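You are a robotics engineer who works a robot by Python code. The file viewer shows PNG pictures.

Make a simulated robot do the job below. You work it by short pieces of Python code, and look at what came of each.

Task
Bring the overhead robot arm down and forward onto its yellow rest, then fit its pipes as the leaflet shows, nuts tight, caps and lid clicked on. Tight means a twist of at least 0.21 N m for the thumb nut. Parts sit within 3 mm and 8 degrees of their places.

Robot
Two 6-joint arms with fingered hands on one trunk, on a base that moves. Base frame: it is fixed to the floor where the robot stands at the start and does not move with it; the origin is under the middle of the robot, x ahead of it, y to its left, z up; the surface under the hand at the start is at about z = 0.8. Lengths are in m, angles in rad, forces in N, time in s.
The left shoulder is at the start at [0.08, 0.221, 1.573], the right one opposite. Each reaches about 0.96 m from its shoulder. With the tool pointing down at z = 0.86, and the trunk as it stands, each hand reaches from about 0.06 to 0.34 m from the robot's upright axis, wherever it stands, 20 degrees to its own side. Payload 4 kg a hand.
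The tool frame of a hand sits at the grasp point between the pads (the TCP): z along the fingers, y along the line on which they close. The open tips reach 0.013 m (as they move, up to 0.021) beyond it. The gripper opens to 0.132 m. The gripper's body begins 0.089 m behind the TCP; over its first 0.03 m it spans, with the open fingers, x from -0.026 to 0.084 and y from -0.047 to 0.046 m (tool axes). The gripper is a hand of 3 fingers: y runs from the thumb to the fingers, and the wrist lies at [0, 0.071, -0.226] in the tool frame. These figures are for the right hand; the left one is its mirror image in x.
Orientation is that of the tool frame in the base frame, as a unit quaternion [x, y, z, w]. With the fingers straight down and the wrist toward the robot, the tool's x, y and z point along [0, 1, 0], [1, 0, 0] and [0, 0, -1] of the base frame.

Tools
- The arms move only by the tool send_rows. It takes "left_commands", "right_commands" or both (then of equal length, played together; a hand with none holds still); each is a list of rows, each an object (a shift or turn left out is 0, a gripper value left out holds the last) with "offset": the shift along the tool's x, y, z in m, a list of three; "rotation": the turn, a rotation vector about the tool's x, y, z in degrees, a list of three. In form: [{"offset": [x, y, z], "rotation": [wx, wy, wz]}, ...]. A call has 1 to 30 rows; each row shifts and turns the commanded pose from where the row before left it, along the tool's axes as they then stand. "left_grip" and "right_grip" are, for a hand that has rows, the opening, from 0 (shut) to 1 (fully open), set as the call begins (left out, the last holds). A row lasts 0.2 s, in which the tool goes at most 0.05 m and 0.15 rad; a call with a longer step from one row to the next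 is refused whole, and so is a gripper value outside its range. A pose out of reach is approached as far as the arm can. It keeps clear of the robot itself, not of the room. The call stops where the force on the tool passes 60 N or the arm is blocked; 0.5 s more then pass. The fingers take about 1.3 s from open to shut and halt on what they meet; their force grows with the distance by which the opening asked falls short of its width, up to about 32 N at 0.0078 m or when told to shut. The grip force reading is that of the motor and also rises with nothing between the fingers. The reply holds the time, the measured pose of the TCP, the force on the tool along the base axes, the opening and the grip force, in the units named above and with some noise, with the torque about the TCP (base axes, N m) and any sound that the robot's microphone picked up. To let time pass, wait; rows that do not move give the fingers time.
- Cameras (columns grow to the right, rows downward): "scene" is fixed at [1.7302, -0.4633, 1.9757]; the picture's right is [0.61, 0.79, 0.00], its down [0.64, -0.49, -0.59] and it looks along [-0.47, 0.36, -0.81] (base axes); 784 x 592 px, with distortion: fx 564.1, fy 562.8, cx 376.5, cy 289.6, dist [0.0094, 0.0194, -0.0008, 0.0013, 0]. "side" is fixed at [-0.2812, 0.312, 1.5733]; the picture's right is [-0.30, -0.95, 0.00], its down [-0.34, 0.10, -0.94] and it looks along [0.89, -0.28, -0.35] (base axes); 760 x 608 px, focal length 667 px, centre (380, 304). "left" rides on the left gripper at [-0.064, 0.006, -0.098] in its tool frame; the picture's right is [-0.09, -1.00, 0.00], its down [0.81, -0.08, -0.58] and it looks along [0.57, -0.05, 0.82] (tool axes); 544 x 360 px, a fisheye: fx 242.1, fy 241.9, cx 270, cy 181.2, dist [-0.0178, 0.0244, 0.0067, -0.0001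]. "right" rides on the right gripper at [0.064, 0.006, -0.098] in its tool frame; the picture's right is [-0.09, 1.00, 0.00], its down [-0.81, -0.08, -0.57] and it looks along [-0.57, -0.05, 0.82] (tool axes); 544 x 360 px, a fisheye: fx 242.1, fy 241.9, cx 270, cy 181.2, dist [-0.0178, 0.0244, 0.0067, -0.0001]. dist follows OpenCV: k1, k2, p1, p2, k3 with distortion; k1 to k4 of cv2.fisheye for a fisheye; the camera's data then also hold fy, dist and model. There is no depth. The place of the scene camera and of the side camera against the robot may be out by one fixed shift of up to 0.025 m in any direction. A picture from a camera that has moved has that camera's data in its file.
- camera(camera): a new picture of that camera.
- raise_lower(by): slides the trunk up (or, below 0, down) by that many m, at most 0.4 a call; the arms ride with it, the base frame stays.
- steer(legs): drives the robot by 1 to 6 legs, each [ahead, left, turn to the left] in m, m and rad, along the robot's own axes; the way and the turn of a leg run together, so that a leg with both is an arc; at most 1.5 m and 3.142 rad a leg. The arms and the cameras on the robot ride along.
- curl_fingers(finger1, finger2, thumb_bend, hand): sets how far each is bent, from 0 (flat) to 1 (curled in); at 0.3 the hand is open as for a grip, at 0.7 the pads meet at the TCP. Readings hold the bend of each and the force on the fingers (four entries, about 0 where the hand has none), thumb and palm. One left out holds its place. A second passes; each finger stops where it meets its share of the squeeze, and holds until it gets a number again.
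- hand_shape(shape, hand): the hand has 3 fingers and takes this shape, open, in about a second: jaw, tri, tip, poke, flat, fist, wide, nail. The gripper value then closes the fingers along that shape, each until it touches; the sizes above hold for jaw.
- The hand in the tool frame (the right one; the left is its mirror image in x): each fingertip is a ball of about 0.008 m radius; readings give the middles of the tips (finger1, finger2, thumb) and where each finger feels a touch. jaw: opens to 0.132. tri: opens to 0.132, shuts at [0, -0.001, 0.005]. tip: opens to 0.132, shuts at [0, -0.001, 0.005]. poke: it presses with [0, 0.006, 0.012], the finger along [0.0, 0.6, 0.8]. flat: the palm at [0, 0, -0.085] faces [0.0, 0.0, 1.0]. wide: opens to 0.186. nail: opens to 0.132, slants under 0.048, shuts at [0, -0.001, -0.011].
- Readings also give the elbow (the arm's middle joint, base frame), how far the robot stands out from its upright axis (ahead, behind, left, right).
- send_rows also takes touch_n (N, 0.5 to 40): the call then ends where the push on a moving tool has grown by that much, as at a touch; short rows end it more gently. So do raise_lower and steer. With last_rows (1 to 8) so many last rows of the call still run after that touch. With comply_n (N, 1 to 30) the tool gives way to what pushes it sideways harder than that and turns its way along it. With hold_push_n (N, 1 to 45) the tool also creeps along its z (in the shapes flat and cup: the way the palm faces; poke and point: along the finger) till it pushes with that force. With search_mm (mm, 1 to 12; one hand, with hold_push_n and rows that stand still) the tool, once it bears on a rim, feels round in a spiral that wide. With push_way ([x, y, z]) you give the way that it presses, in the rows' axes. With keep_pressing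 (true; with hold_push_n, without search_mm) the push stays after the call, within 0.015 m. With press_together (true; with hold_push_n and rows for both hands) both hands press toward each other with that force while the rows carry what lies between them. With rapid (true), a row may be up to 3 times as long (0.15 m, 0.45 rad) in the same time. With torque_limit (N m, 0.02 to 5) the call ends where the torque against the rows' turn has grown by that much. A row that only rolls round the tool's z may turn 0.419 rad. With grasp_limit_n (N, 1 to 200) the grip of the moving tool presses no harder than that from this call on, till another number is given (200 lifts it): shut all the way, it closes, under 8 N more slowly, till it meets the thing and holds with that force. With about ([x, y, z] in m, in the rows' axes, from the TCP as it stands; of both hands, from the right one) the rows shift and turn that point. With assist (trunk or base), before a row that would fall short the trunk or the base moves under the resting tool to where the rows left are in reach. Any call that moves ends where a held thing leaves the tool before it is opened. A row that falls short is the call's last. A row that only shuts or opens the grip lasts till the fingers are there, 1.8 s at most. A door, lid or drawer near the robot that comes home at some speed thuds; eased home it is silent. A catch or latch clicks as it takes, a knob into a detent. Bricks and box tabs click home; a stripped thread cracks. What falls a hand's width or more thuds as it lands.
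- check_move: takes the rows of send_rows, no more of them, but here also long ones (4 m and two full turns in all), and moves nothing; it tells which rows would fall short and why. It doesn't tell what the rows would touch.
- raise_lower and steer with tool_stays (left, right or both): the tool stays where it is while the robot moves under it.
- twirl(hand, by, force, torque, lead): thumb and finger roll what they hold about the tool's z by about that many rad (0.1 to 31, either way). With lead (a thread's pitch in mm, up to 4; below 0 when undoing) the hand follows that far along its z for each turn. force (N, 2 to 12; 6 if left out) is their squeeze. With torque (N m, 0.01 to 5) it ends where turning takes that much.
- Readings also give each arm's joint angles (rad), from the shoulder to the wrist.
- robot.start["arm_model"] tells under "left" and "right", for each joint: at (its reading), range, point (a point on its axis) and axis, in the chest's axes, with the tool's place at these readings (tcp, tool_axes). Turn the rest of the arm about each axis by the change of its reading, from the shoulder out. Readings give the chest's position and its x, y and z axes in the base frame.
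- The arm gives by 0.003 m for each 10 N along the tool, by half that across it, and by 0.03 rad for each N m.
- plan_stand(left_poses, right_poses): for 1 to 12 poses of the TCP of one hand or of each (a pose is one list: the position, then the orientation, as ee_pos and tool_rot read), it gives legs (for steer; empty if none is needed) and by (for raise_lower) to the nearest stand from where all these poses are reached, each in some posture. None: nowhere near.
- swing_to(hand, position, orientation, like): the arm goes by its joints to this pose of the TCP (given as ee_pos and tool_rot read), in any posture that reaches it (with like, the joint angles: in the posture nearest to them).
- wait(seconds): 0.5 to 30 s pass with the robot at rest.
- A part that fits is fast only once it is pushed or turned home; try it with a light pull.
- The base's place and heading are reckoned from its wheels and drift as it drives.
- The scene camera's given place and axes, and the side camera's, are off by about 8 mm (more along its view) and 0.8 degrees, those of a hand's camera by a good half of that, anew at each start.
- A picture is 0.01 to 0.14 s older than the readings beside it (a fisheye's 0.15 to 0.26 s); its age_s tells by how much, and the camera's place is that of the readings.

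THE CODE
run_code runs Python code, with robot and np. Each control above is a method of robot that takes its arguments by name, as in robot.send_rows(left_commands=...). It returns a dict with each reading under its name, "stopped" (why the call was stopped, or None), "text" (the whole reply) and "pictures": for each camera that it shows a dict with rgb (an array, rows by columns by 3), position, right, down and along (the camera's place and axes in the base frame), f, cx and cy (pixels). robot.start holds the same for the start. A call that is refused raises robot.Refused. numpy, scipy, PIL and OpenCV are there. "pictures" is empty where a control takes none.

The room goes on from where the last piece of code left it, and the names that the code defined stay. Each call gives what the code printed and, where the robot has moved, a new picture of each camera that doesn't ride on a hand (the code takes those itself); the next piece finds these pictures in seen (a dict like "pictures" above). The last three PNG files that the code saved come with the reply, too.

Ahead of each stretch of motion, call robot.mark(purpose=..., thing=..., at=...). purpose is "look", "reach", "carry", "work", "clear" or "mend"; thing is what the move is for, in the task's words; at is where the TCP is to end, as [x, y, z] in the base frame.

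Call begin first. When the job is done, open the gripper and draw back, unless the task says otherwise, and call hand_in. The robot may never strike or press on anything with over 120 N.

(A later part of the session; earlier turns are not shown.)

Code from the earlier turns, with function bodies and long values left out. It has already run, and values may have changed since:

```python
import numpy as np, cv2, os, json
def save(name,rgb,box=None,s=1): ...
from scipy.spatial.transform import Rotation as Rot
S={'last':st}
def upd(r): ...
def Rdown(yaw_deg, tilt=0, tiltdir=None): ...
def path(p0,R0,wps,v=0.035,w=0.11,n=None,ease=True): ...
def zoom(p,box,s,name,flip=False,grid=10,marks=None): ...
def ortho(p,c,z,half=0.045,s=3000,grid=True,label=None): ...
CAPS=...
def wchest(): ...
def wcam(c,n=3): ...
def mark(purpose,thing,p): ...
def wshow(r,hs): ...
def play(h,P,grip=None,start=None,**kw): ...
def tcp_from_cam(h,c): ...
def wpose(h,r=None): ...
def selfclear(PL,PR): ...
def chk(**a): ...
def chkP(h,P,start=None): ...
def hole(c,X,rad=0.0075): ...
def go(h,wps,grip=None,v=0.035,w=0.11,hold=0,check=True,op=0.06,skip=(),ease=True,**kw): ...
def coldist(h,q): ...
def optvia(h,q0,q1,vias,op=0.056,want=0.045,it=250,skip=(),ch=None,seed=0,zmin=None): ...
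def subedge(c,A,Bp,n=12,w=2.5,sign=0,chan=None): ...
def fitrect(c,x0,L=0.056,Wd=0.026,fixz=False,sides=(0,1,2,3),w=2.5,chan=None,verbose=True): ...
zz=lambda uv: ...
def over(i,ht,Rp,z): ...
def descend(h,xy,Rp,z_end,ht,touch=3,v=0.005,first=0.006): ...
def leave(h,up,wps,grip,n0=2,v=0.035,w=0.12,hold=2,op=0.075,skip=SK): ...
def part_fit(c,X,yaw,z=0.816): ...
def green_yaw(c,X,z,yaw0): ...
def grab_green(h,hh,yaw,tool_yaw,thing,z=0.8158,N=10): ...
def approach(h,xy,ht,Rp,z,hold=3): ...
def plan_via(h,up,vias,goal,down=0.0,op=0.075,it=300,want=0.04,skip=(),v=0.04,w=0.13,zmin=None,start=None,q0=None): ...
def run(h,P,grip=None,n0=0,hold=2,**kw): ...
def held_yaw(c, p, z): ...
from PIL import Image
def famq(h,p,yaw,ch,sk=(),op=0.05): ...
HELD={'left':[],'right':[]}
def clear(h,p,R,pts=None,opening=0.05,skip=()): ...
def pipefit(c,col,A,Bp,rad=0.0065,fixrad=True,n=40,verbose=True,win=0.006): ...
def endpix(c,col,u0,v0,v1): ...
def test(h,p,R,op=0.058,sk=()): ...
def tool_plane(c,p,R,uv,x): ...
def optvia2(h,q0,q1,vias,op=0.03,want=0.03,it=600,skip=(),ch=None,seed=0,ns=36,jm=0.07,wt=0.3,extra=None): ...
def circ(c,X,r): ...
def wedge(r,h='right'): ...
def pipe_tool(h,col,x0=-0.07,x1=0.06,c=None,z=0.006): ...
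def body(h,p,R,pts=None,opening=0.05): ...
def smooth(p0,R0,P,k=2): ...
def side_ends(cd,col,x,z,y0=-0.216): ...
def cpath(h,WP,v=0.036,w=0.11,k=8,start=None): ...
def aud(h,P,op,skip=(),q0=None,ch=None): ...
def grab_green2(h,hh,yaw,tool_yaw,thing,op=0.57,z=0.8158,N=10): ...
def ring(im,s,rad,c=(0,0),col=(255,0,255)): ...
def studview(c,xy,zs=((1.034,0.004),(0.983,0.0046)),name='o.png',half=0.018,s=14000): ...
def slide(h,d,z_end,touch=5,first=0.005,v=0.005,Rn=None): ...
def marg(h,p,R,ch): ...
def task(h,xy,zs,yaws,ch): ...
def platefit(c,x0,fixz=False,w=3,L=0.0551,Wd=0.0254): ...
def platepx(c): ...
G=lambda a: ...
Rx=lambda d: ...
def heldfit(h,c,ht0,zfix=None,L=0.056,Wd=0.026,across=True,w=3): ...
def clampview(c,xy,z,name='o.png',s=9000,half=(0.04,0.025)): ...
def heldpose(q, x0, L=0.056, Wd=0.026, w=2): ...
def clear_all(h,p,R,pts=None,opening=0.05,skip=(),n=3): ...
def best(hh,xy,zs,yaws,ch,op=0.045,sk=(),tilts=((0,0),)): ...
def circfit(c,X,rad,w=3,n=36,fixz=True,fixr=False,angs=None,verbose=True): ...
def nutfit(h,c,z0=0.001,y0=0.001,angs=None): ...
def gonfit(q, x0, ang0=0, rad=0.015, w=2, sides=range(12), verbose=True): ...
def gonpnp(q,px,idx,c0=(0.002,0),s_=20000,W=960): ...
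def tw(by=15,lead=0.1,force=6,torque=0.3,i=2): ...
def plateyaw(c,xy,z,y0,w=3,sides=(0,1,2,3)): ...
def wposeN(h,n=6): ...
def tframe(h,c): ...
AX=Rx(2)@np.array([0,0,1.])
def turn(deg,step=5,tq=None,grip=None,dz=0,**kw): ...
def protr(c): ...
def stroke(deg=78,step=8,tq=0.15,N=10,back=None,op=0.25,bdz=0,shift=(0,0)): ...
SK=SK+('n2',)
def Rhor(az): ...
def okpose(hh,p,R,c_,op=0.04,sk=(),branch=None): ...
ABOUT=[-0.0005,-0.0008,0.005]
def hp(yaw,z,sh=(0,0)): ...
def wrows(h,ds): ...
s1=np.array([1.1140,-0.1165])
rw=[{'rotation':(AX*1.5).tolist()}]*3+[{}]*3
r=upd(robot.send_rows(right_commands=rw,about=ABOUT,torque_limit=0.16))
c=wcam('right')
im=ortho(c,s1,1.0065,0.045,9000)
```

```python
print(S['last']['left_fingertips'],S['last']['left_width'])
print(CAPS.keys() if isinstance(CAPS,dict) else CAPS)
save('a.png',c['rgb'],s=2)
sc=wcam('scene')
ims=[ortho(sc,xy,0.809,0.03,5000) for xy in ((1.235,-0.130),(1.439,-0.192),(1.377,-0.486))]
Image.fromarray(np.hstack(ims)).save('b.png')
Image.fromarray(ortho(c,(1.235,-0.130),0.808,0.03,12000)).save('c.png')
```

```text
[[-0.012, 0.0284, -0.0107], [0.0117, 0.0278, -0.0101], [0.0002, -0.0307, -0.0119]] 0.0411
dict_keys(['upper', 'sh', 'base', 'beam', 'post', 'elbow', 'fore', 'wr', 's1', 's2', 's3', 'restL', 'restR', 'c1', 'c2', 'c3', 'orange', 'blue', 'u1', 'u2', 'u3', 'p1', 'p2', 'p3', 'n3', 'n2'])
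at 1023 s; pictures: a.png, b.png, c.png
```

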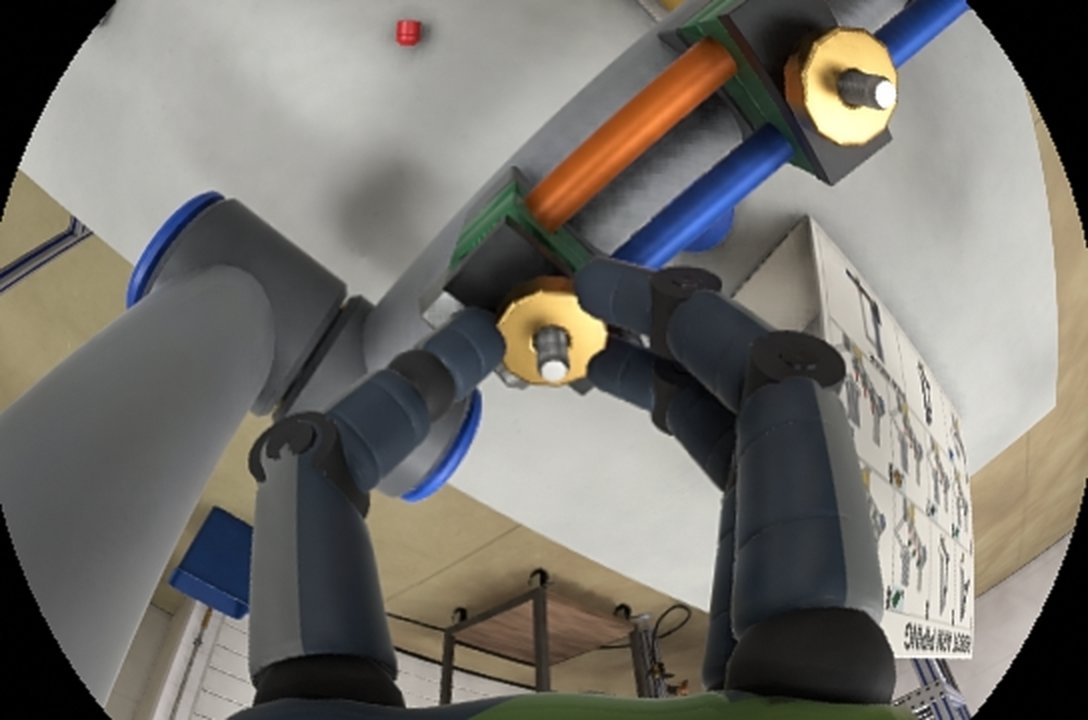

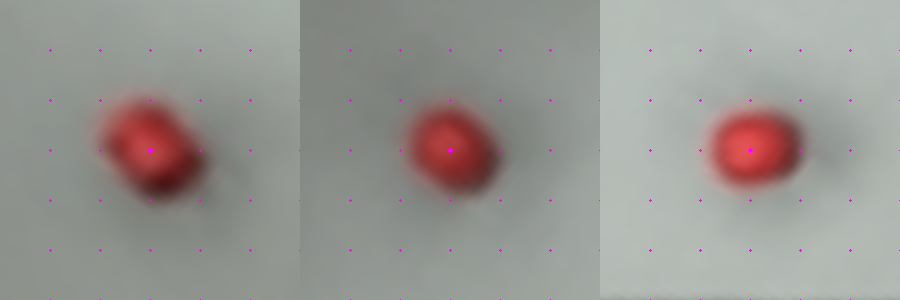

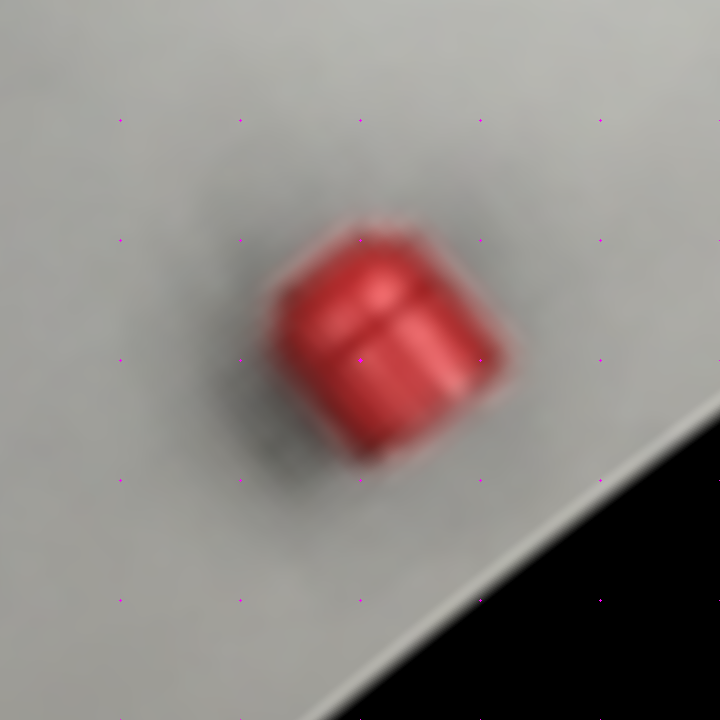

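```python
CAP=[np.array([1.237,-0.1285]),np.array([1.4395,-0.192]),np.array([1.378,-0.486])]
CAPS['n1']=tuple([CAPS['n2'][0]+np.array([0,0.1,0]),CAPS['n2'][1]+np.array([0,0.1,0]),CAPS['n2'][2]]);SK=SK+('n1',)
print(CAPS['n2'],CAPS['post'],CAPS['upper'],CAPS['elbow'],CAPS['fore'],CAPS['wr'])
ch=wchest()
for i in range(3):
    print('cap',i+1,[(y,okpose('right',np.r_[CAP[i],0.815],Rdown(y),ch,0.04,branch=None)) for y in range(120,300,10)])
for i,y0 in enumerate((-0.117,-0.2155,-0.3165)):
    print('stud',i+1,[(y,okpose('right',np.r_[1.115,y0,1.05],Rdown(y),ch,0.03,SK)) for y in range(180,310,10)])
```

```text
(array([ 1.115, -0.217,  1.014]), array([ 1.115, -0.217,  1.015]), 0.016) ((1.521, -0.057, 0.8), (1.521, -0.057, 1.55), 0.057) ((1.198, -0.057, 1.402), (1.198, 0.013, 0.929), 0.032) ((1.095, 0.013, 0.929), (1.22, 0.013, 0.929), 0.048) ((1.115, 0.013, 0.929), (1.115, -0.417, 0.929), 0.029) ((1.115, -0.417, 0.88), (1.115, -0.417, 0.945), 0.033)
cap 1 [(120, (-0.2, -0.2)), (130, (-0.13, -0.3)), (140, (-0.03, -0.5)), (150, (0.04, -0.6)), (160, (-0.03, -0.7)), (170, (-0.07, -0.8)), (180, (-0.07, -1.0)), (190, (-0.03, -1.1)), (200, (0.05, -1.2)), (210, (0.15, -1.4)), (220, (0.17, -1.5)), (230, (0.19, -1.6)), (240, (0.24, -1.8)), (250, (0.32, -2.0)), (260, (0.41, -2.3)), (270, (0.44, -2.6)), (280, (0.06, -2.9)), (290, (0.08, 2.9))]
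cap 2 [(120, (0.29, -0.6)), (130, (0.34, -0.8)), (140, (0.41, -0.9)), (150, (0.49, -1.0)), (160, (0.54, -1.1)), (170, (0.54, -1.3)), (180, (0.53, -1.4)), (190, (0.47, -1.5)), (200, (0.42, -1.7)), (210, (0.37, -1.8)), (220, (0.32, -2.1)), (230, (0.29, -2.3)), (240, (0.27, -2.7)), (250, (-1, None)), (260, (0.22, 2.8)), (270, (0.28, 2.4)), (280, (0.31, 2.1)), (290, (0.35, 1.9))]
cap 3 [(120, (-0.11, -0.5)), (130, (0.01, -0.5)), (140, (0.16, -0.6)), (150, (0.33, -0.6)), (160, (0.45, -0.5)), (170, (0.44, -0.5)), (180, (0.42, -0.4)), (190, (0.41, -0.3)), (200, (0.16, 2.8)), (210, (-0.35, -2.2)), (220, (-0.35, -1.8)), (230, (-0.2, -1.6)), (240, (0.11, -1.5)), (250, (0.27, -1.5)), (260, (0.25, -1.4)), (270, (0.24, -1.4)), (280, (0.23, -1.4)), (290, (0.22, -1.4))]
stud 1 [(180, (-1, None)), (190, (-1, None)), (200, (0.03, -1.5)), (210, (0.13, -1.6)), (220, (0.23, -1.8)), (230, (0.33, -1.9)), (240, (0.37, -2.1)), (250, (0.41, -2.2)), (260, (0.46, -2.4)), (270, (0.46, -2.5)), (280, (0.27, -2.7)), (290, (0.07, -2.9)), (300, (-1, None))]
stud 2 [(180, (-1, None)), (190, (-1, None)), (200, (-1, None)), (210, (-1, None)), (220, (0.09, -1.7)), (230, (0.2, -1.8)), (240, (0.31, -1.9)), (250, (0.42, -2.1)), (260, (0.47, -2.2)), (270, (0.45, -2.4)), (280, (0.44, -2.6)), (290, (0.24, -2.8)), (300, (0.03, -3.0))]
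stud 3 [(180, (-1, None)), (190, (-1, None)), (200, (-1, None)), (210, (-1, None)), (220, (-1, None)), (230, (0.04, -1.6)), (240, (0.15, -1.7)), (250, (0.27, -1.8)), (260, (0.38, -2.0)), (270, (0.36, -2.1)), (280, (0.34, -2.3)), (290, (0.32, -2.5)), (300, (0.31, -2.7))]
at 1023 s; pictures: none, as the robot has not moved
```

```python
p0,R0=wpose('right')
Rg=Rdown(200)@Rx(-1)
ph=np.r_[CAP[1],0.850]
P=[(p0+[0,0,0.0002],R0@Rot.from_euler('z',-1,degrees=True).as_matrix()),(p0+[0,0,0.002],R0@Rot.from_euler('z',-2,degrees=True).as_matrix())]
P+=cpath('right',[(p0+[0.002,-0.002,0.035],230),((1.17,-0.135,1.075),226),((1.33,-0.175,1.02),212),(np.r_[CAP[1],0.91],Rg),(ph,Rg)],start=P[-1],v=0.04,k=6)
P+=[P[-1]]*2
aud('right',P,0.035,skip=('n1','p1','s1','u1'));print(len(P),chkP('right',P,(p0,R0)))
print([p.round(3).tolist() for p,_ in P[:8]])
```

```text
right 18 clear [19, 20, 33, 29, 34, 44, 64, 87, 92, 84, 65, 53, 49, 50, 50, 50, 50, 50] (0.019, 'fing-orange') ikerr 0.0001 jm 0.27 col 0.116 dq 0.13 qend [ 0.25 -0.18  0.    1.48 -0.69 -1.06 -1.79]
18 True
[[1.117, -0.116, 1.023], [1.117, -0.116, 1.025], [1.119, -0.117, 1.044], [1.142, -0.126, 1.07], [1.178, -0.137, 1.074], [1.215, -0.148, 1.069], [1.25, -0.157, 1.058], [1.285, -0.165, 1.043]]
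at 1023 s; pictures: scene, side
```

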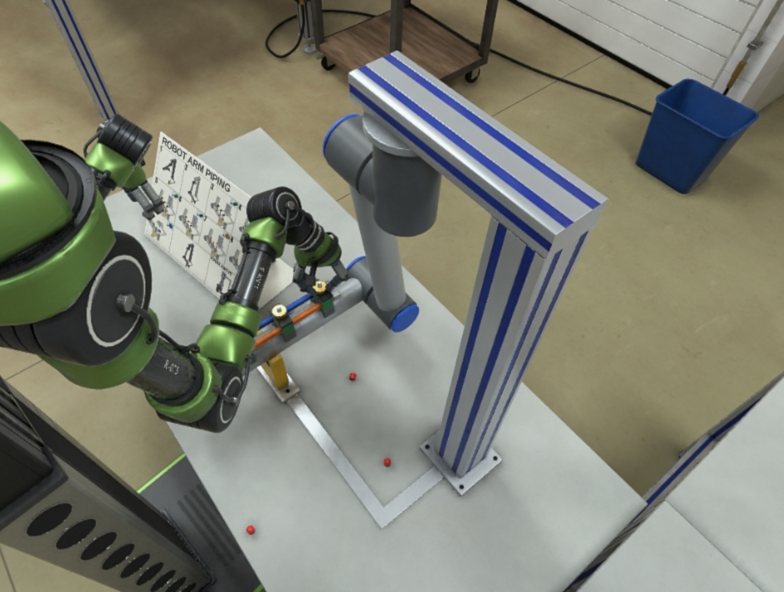

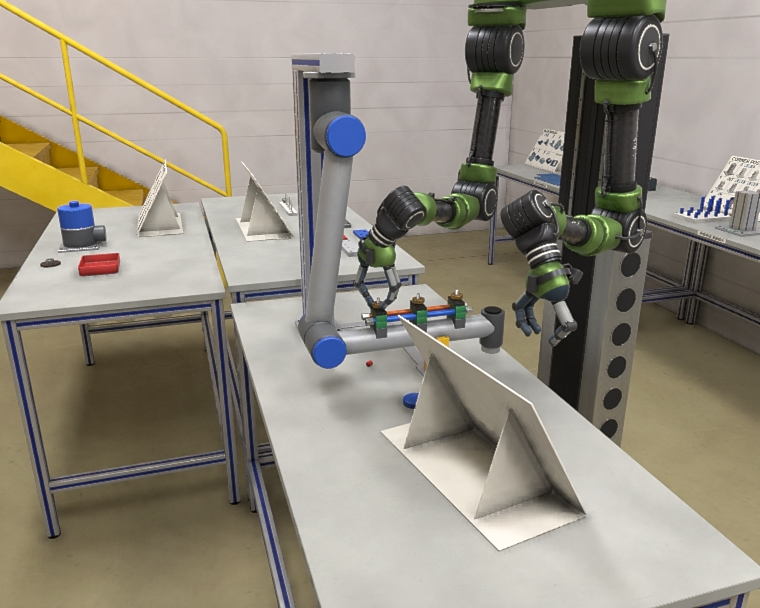

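```python
P=[P[0],(p0+[0,0,0.0006],P[1][1]),(p0+[0,0,0.006],P[1][1])]+P[2:]
mark('clear','thumb nut on the back stud',P[4][0])
r=play('right',P[:5],grip=0.26,start=(p0,R0)) if False else None
mark('reach','red cap',np.r_[CAP[1],0.815])
r=play('right',P,grip=0.26,start=(p0,R0))
c=wcam('right');save('a.png',c['rgb'],s=2);print(r['right_fingertips'])
studview(c,CAP[1],((0.8185,0.0055),(0.8105,0.0075),(0.8005,0.0075)),'o.png',half=0.016,s=11000)
```

```text
t 1027.3 stopped: None base [ 1.1251 -0.605   1.6848] chest z 1.5796
right p [ 1.4357 -0.1957  0.8495] z [-0.02  -0.005 -1.   ] yaw -160.5 F [0.2, 0.9, -0.1] M [0.0, 0.03, 0.0] w 0.0344 g 0.0 ff [0.1, 0.0, 0.0, 0.1, 0.0, 0.0] q [0.243, -0.204, 0.0, 1.508, -0.691, -1.068, -1.768]
   left_mean force : [-0.26, -0.22, 0.22]
   right_mean force : [-0.08, -0.09, 0.01]
[[0.0121, 0.0249, 0.0046], [-0.0118, 0.0255, 0.005], [0.0002, -0.0264, 0.0042]]
at 1027 s; pictures: scene, side, a.png, o.png
```

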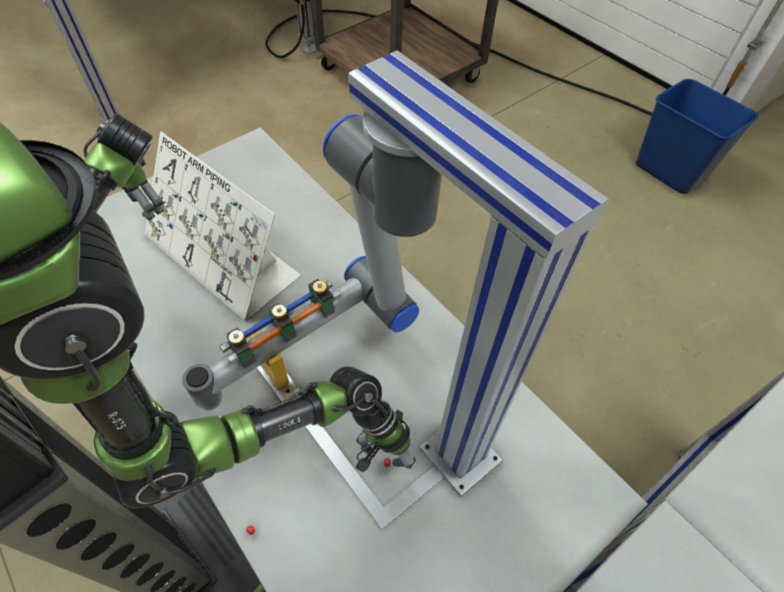

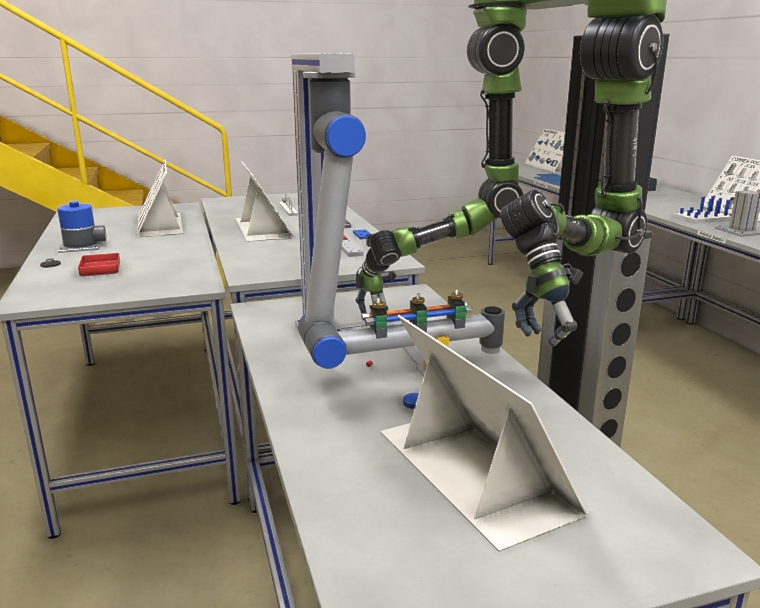

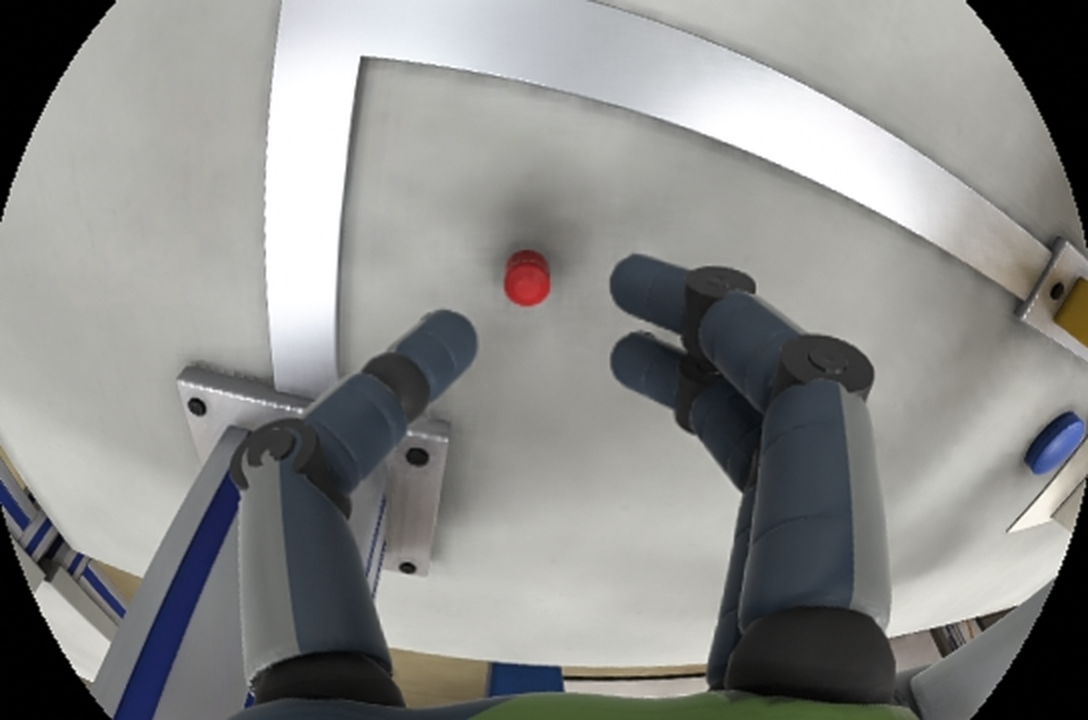

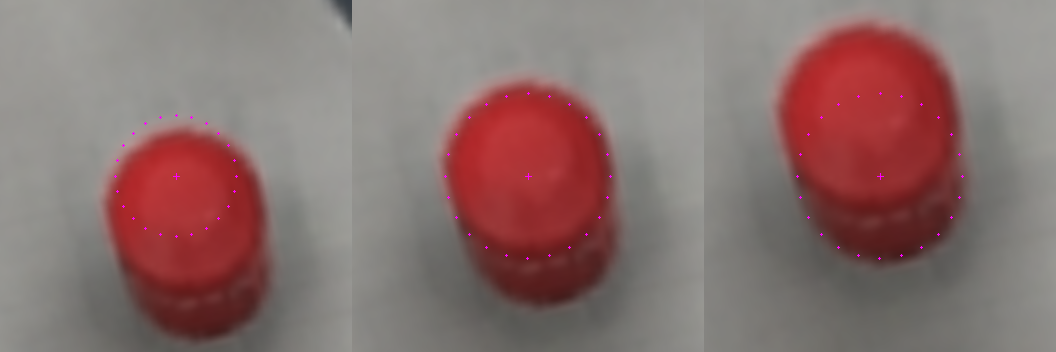

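```python
cp=np.array([1.4398,-0.1925])
p0,R0=wpose('right');Rg=Rdown(200)@Rx(-1)
t=np.r_[cp,0.8105]-Rg@np.array([0,0.0015,0.005])
P=[(np.r_[t[:2],0.842],Rg),(np.r_[t[:2],0.832],Rg),(np.r_[t[:2],0.825],Rg),(np.r_[t[:2],0.8205],Rg),(np.r_[t[:2],0.8175],Rg),(np.r_[t[:2],0.8155],Rg)]
P+=[P[-1]]*2
r=play('right',P,grip=0.22,start=(p0,R0),touch_n=3)
c=wcam('right');q=tframe('right',c);print(r['right_fingertips'])
studview(q,(0,0),((-0.0015,0.0045),(0.015,0.0075)),'o.png',half=0.026,s=9000)
```

```text
t 1029.5 stopped: None base [ 1.1251 -0.605   1.6848] chest z 1.5796
right p [ 1.442  -0.1921  0.8167] z [-0.013 -0.01  -1.   ] yaw -160.0 F [0.2, 1.0, 0.4] M [0.01, 0.01, 0.0] w 0.0285 g 0.0 ff [0.0, 0.0, 0.0, 0.0, 0.1, 0.0] q [0.257, -0.152, 0.0, 1.349, -0.737, -0.979, -1.709]
   left_mean force : [0.4, -0.29, 0.29]
   right_mean force : [0.2, 0.33, -0.24]
[[0.012, 0.0218, 0.0053], [-0.0117, 0.0222, 0.0052], [0.0001, -0.0242, 0.0034]]
at 1030 s; pictures: scene, side, o.png
```

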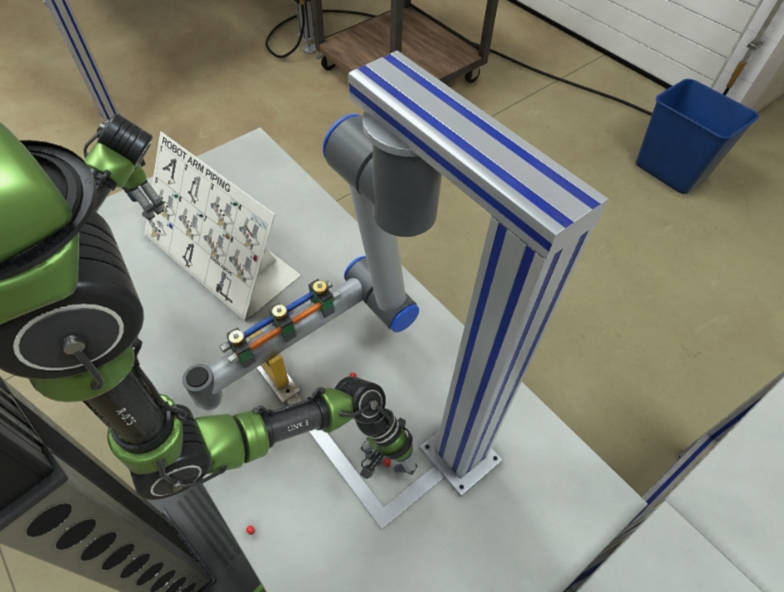

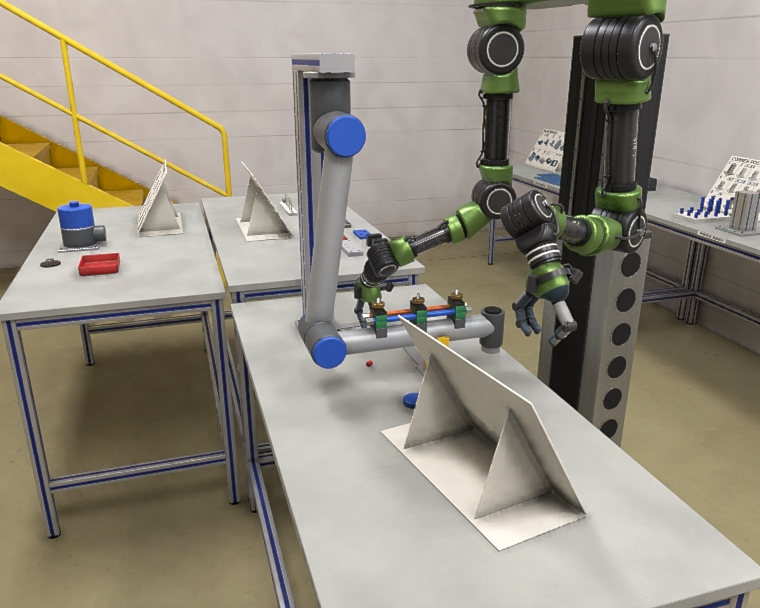

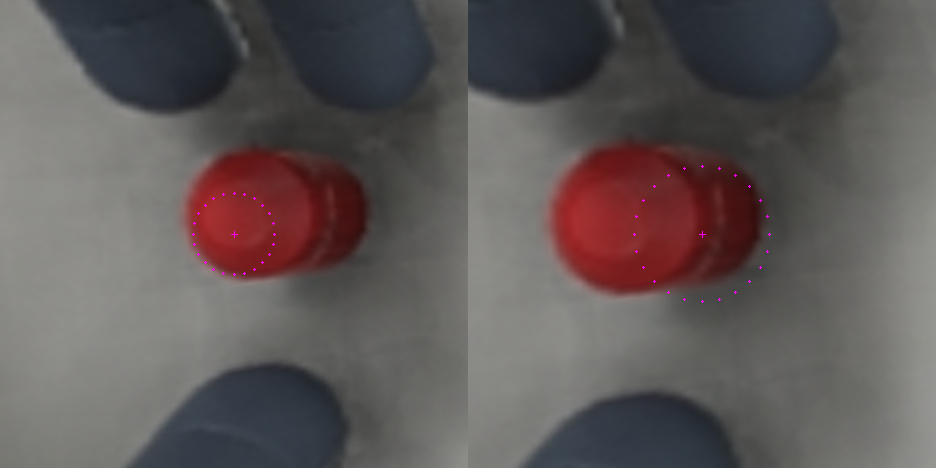

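```python
r=upd(robot.send_rows(right_commands=[{'offset':[-0.0008,0,0.0008]},{},{},{},{},{}],right_grip=0,grasp_limit_n=9));wshow(r,['right'])
c=wcam('right');q=tframe('right',c);print(r['right_fingertips'])
studview(q,(0,0),((-0.0015,0.0045),(0.015,0.0075)),'o.png',half=0.026,s=9000)
```

```text
t 1031.3 stopped: None base [ 1.1251 -0.605   1.6848] chest z 1.5796
right p [ 1.442  -0.1904  0.8149] z [-0.012 -0.01  -1.   ] yaw -160.0 F [-0.5, -0.1, 0.9] M [0.02, 0.0, 0.01] w 0.0041 g 5.9 ff [4.8, 2.5, 0.0, 0.1, 7.1, 0.0] q [0.257, -0.148, 0.0, 1.346, -0.737, -0.979, -1.709]
   left_mean force : [-0.02, 0.2, 0.19]
   right_mean force : [0.08, 0.07, 0.08]
   right_touch : [[0.0071, 0.0088, 0.0049], [-0.0059, 0.0093, 0.0046], [0.0013, -0.0018, 0.0052]]
[[0.0114, 0.013, 0.0056], [-0.0122, 0.0115, 0.0051], [0.0001, -0.0082, 0.0043]]
at 1031 s; pictures: scene, side, o.png
```

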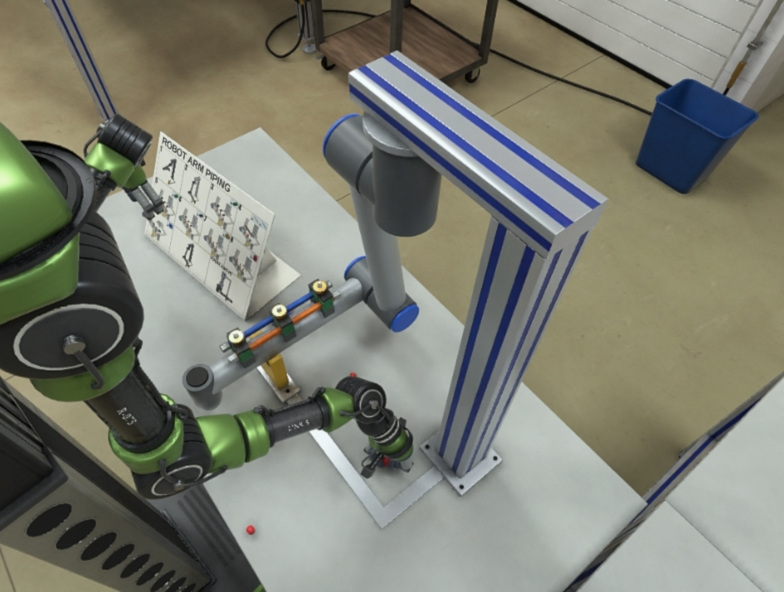

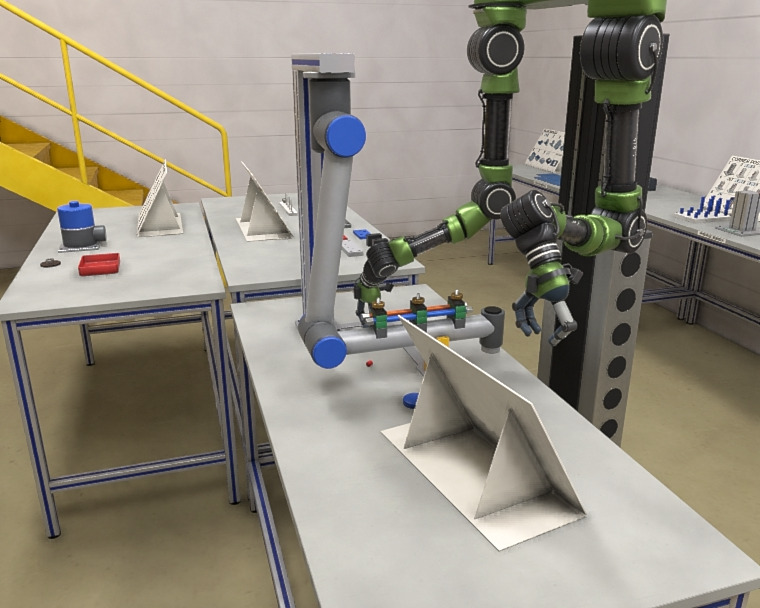

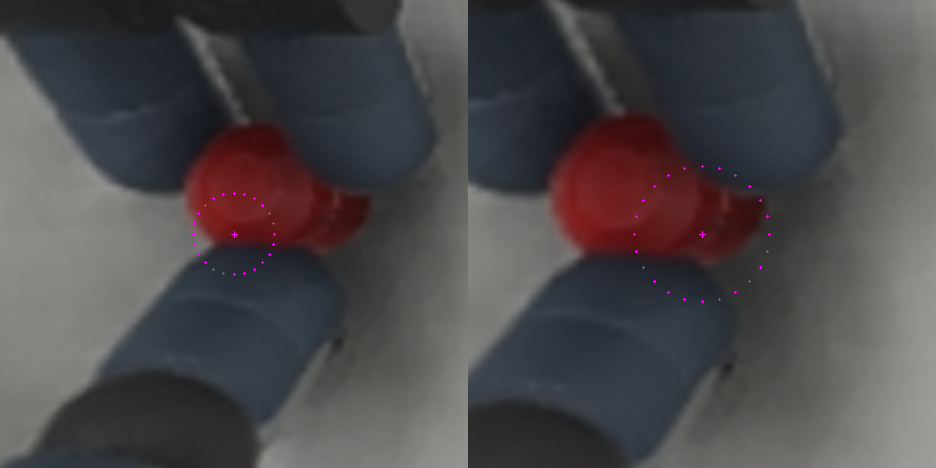

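```python
assert r['right_grasp_force']>4
p0,R0=wpose('right');Rs=Rdown(255)@Rx(-1)
s1=np.array([1.1148,-0.1170])
ph=np.r_[s1,1.0345]-Rs@np.array([0.002,-0.001,0.035])
P=[(p0+[0,0,0.004],R0),(p0+[0,0,0.014],R0)]
P+=cpath('right',[(p0+[-0.005,0,0.09],205),((1.33,-0.17,1.04),225),((1.17,-0.125,1.09),250),(ph,Rs)],start=P[-1],v=0.035,k=8)
P+=[P[-1]]*2
HELD['right']=[((0,0.0047,0.008),0.009)] if False else HELD['right']
aud('right',P,0.01);print(len(P),chkP('right',P,(p0,R0)))
mark('carry','red cap',ph-[0,0,0.03])
r=play('right',P,start=(p0,R0))
c=wcam('right');q=tframe('right',c);print(r['right_fingertips']);save('a.png',c['rgb'],s=2)
studview(q,(0,0),((-0.0015,0.0045),(0.0145,0.0075)),'t.png',half=0.026,s=9000)
studview(c,s1,((1.0345,0.004),(1.0205,0.0147)),'o.png',half=0.022,s=11000)
```

```text
right 20 clear [49, 49, 50, 51, 51, 52, 58, 69, 84, 88, 80, 70, 47, 29, 21, 25, 28, 24, 24, 24] (0.021, 'fing-upper') ikerr 0.0 jm 0.46 col 0.11 dq 0.14 qend [-0.53  0.08  0.    1.85 -0.52 -1.49 -2.31]
20 True
t 1035.8 stopped: None base [ 1.1251 -0.605   1.6848] chest z 1.579
right p [ 1.1127 -0.1166  1.0709] z [-0.007 -0.011 -1.   ] yaw -104.9 F [-0.5, 0.3, -0.3] M [0.0, -0.02, -0.03] w 0.0039 g 6.1 ff [5.5, 4.0, 0.1, 0.0, 6.7, 0.0] q [-0.541, 0.07, 0.0, 1.88, -0.525, -1.494, -2.306]
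   left_mean force : [-0.13, 0.17, 0.08]
   right_mean force : [-0.3, 0.01, -0.41]
   right_touch : [[0.0072, 0.0097, 0.0051], [-0.0054, 0.0093, 0.0045], [-0.0003, -0.0016, 0.0039]]
[[0.0122, 0.0124, 0.0058], [-0.0122, 0.0115, 0.0051], [0.0001, -0.0082, 0.0043]]
at 1036 s; pictures: scene, side, a.png, t.png, o.png
```

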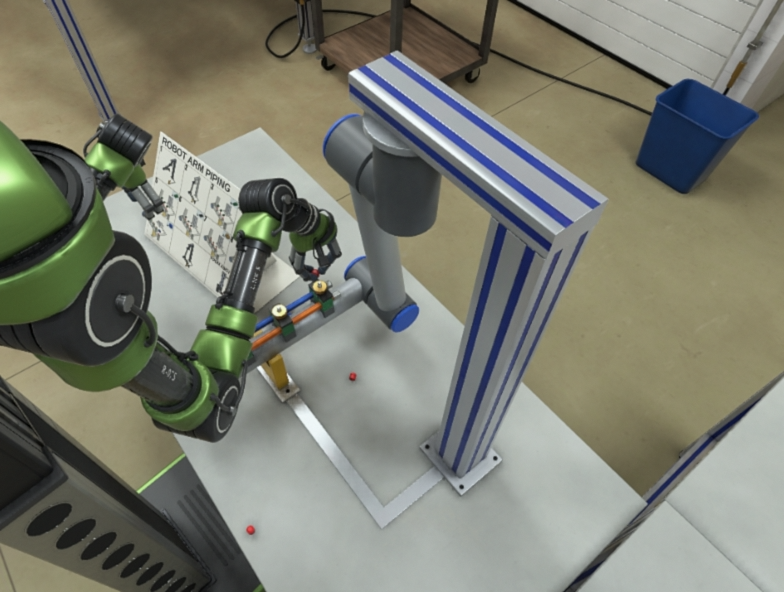

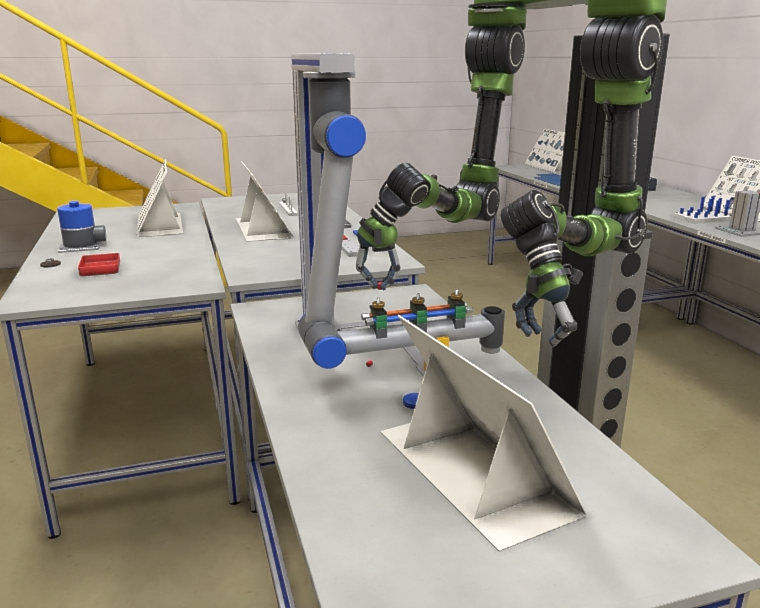

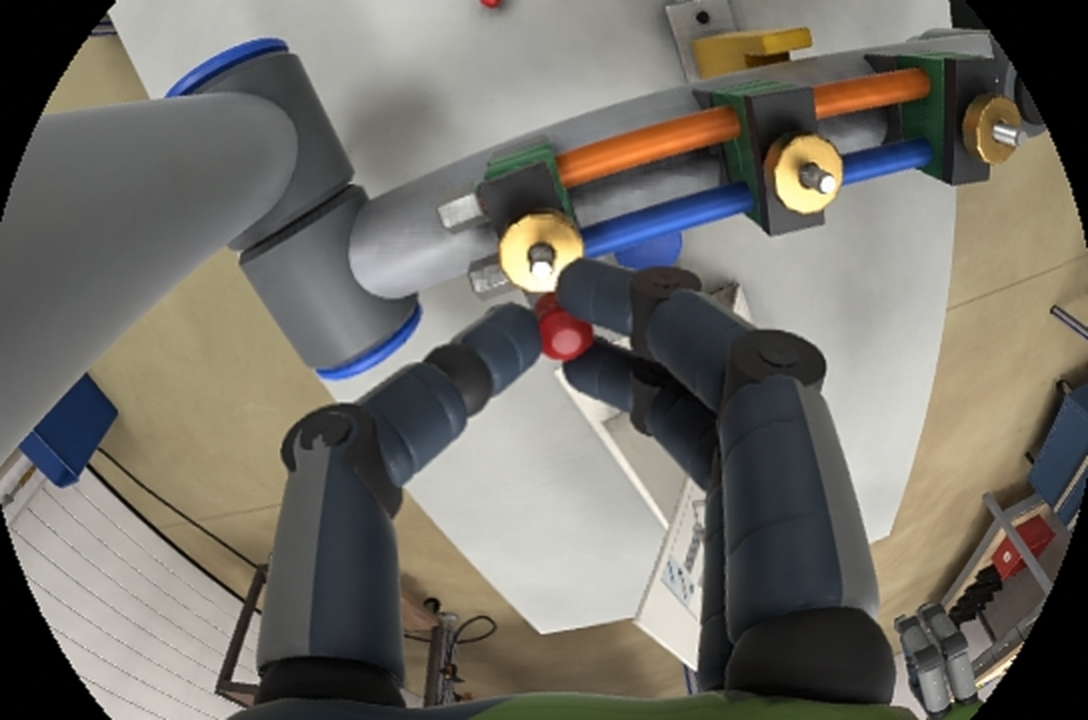

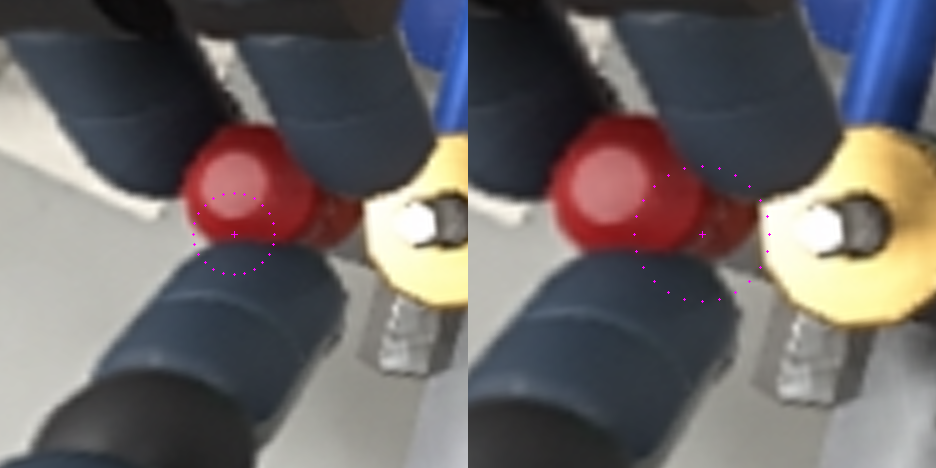

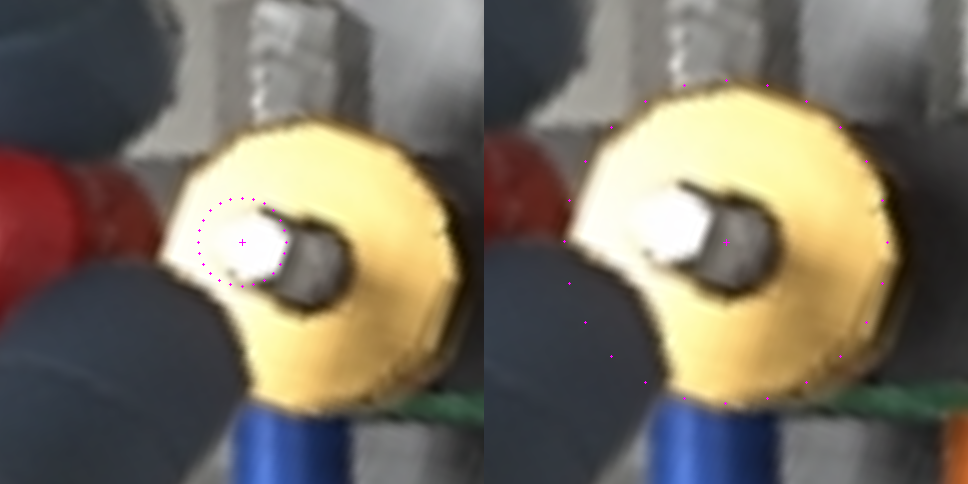

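```python
s1=np.array([1.1152,-0.1172]);hb=np.array([-0.0005,0.0043,0.0145])
p0,R0=tcp_from_cam('right',c);Rs=Rdown(255)@Rx(-2.5)
t=np.r_[s1,1.0390]-Rs@hb
P=path(p0,R0,[(t+[0,0,0.006],Rs),(t,Rs)],v=0.007,ease=False);P+=[P[-1]]*2
r=play('right',P,start=(p0,R0),touch_n=3)
c=wcam('right',5);q=tframe('right',c);p,R=tcp_from_cam('right',c);print(p+R@hb)
studview(q,(0,0),((-0.0015,0.0045),(0.0145,0.0075)),'t.png',half=0.026,s=9000)
studview(c,(p+R@hb)[:2],((1.0345,0.004),(1.0205,0.0147)),'o.png',half=0.022,s=11000)
cs=wcam('side',6);zoom(cs,(355,270,405,320),14,'b.png',grid=0)
```

```text
t 1037.1 stopped: None base [ 1.1251 -0.605   1.6848] chest z 1.579
right p [ 1.1189 -0.1137  1.0528] z [-0.008 -0.042 -0.999] yaw -105.0 F [-0.4, 0.1, 0.7] M [-0.01, -0.02, -0.01] w 0.0039 g 6.7 ff [5.5, 3.9, 0.0, 0.0, 6.5, 0.0] q [-0.515, 0.068, 0.0, 1.831, -0.497, -1.464, -2.309]
   left_mean force : [0.6, 0.35, 0.11]
   right_mean force : [0.09, 0.0, 0.22]
   right_touch : [[0.0069, 0.0093, 0.005], [-0.0059, 0.0091, 0.0051], [-0.0004, -0.0017, 0.003]]
[ 1.1172 -0.1183  1.0385]
at 1037 s; pictures: scene, side, t.png, o.png, b.png
```

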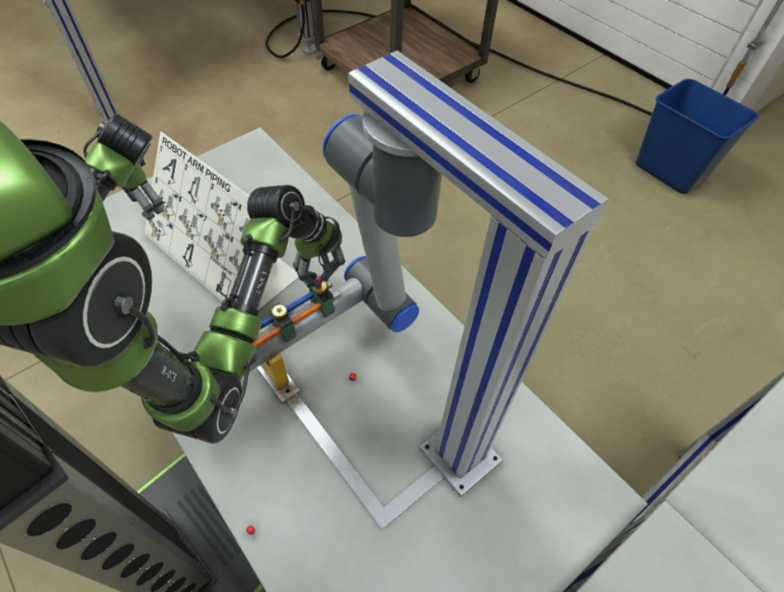

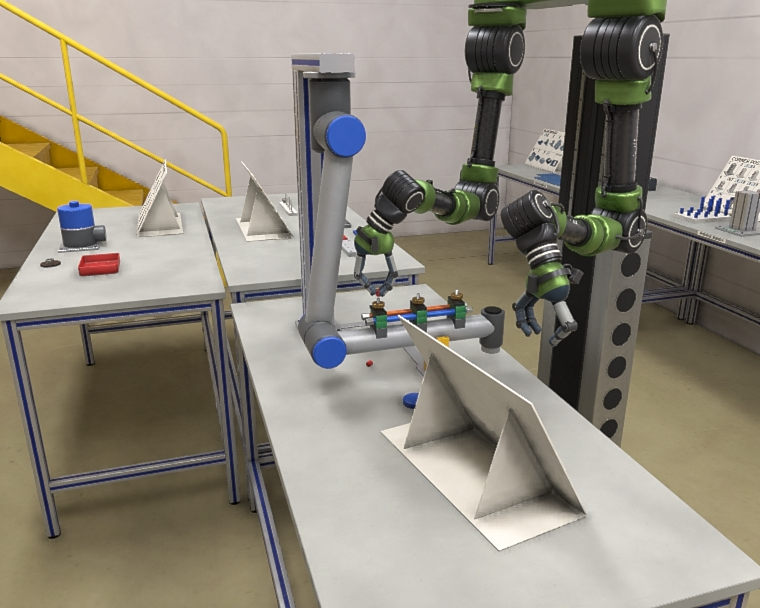

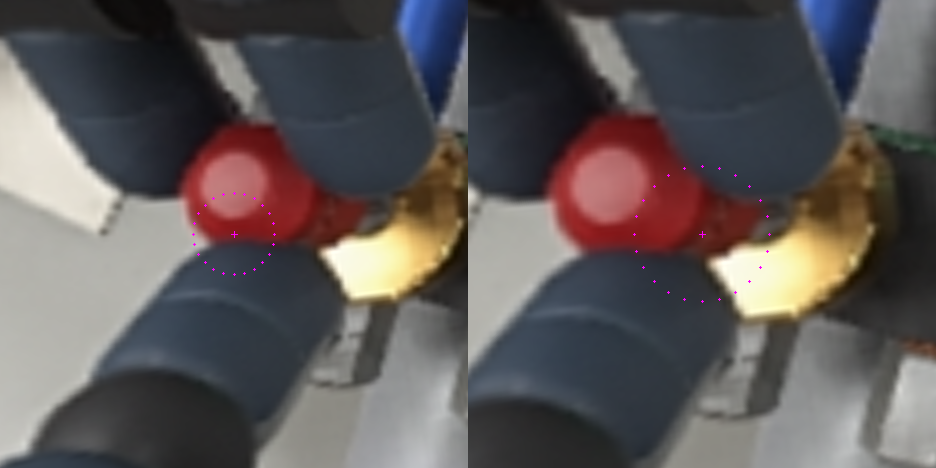

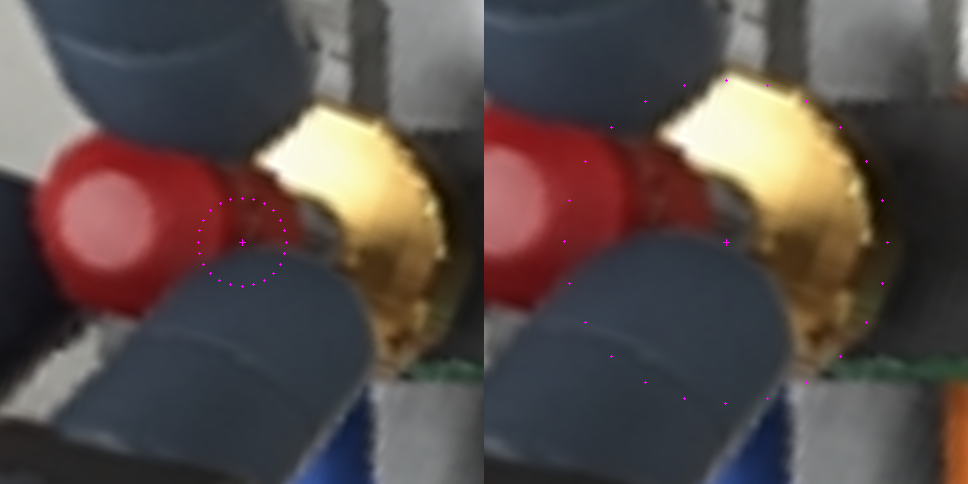

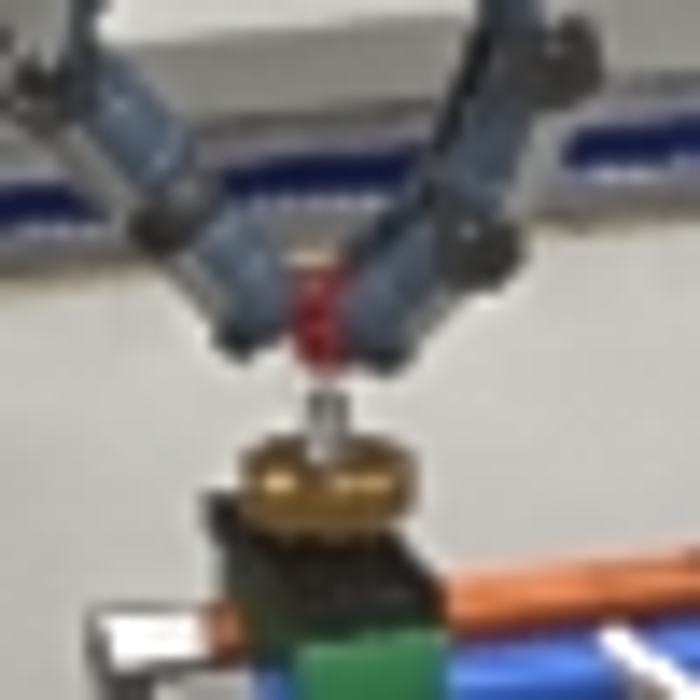

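```python
mark('work','red cap on the back stud',(1.118,-0.113,1.037))
ds=[(-0.001,0.0008,-0.0012),(0,0,-0.0012)]+[(0,0,-0.0016)]*9
r=upd(robot.send_rows(right_commands=wrows('right',ds),touch_n=3));wshow(r,['right'])
c=wcam('right',5);q=tframe('right',c);p,R=tcp_from_cam('right',c);print(p+R@hb,r['right_fingertips'])
studview(q,(0,0),((-0.0015,0.0045),(0.0145,0.0075)),'t.png',half=0.026,s=9000)
cs=wcam('side',6);zoom(cs,(355,270,405,320),14,'b.png',grid=0)
```

```text
t 1039.7 stopped: stopped in row 11 (right hand): the force on the tool changed by as much as was asked; the commanded pose now lies on the row's line, as far along as the tool got base [ 1.1251 -0.605   1.6848] chest z 1.5789
right p [ 1.116  -0.1122  1.0404] z [-0.01  -0.043 -0.999] yaw -104.9 F [0.2, 0.2, 0.4] M [0.0, 0.01, -0.02] w 0.0043 g 7.6 ff [6.6, 5.2, 0.0, 0.0, 8.1, 0.1] q [-0.515, 0.068, 0.0, 1.796, -0.499, -1.433, -2.292]
   right_touch : [[0.0073, 0.0086, 0.0055], [-0.0052, 0.0088, 0.0053], [-0.0001, -0.0015, 0.0042]]
   stopped in row 11 (right hand) : the force on the tool changed by as much as was asked; the commanded pose now lies on the row's line, as far along as the tool got
[ 1.1142 -0.1169  1.0261] [[0.0115, 0.0119, 0.0052], [-0.0122, 0.0115, 0.0051], [0.0001, -0.0082, 0.0043]]
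at 1040 s; pictures: scene, side, t.png, b.png
```

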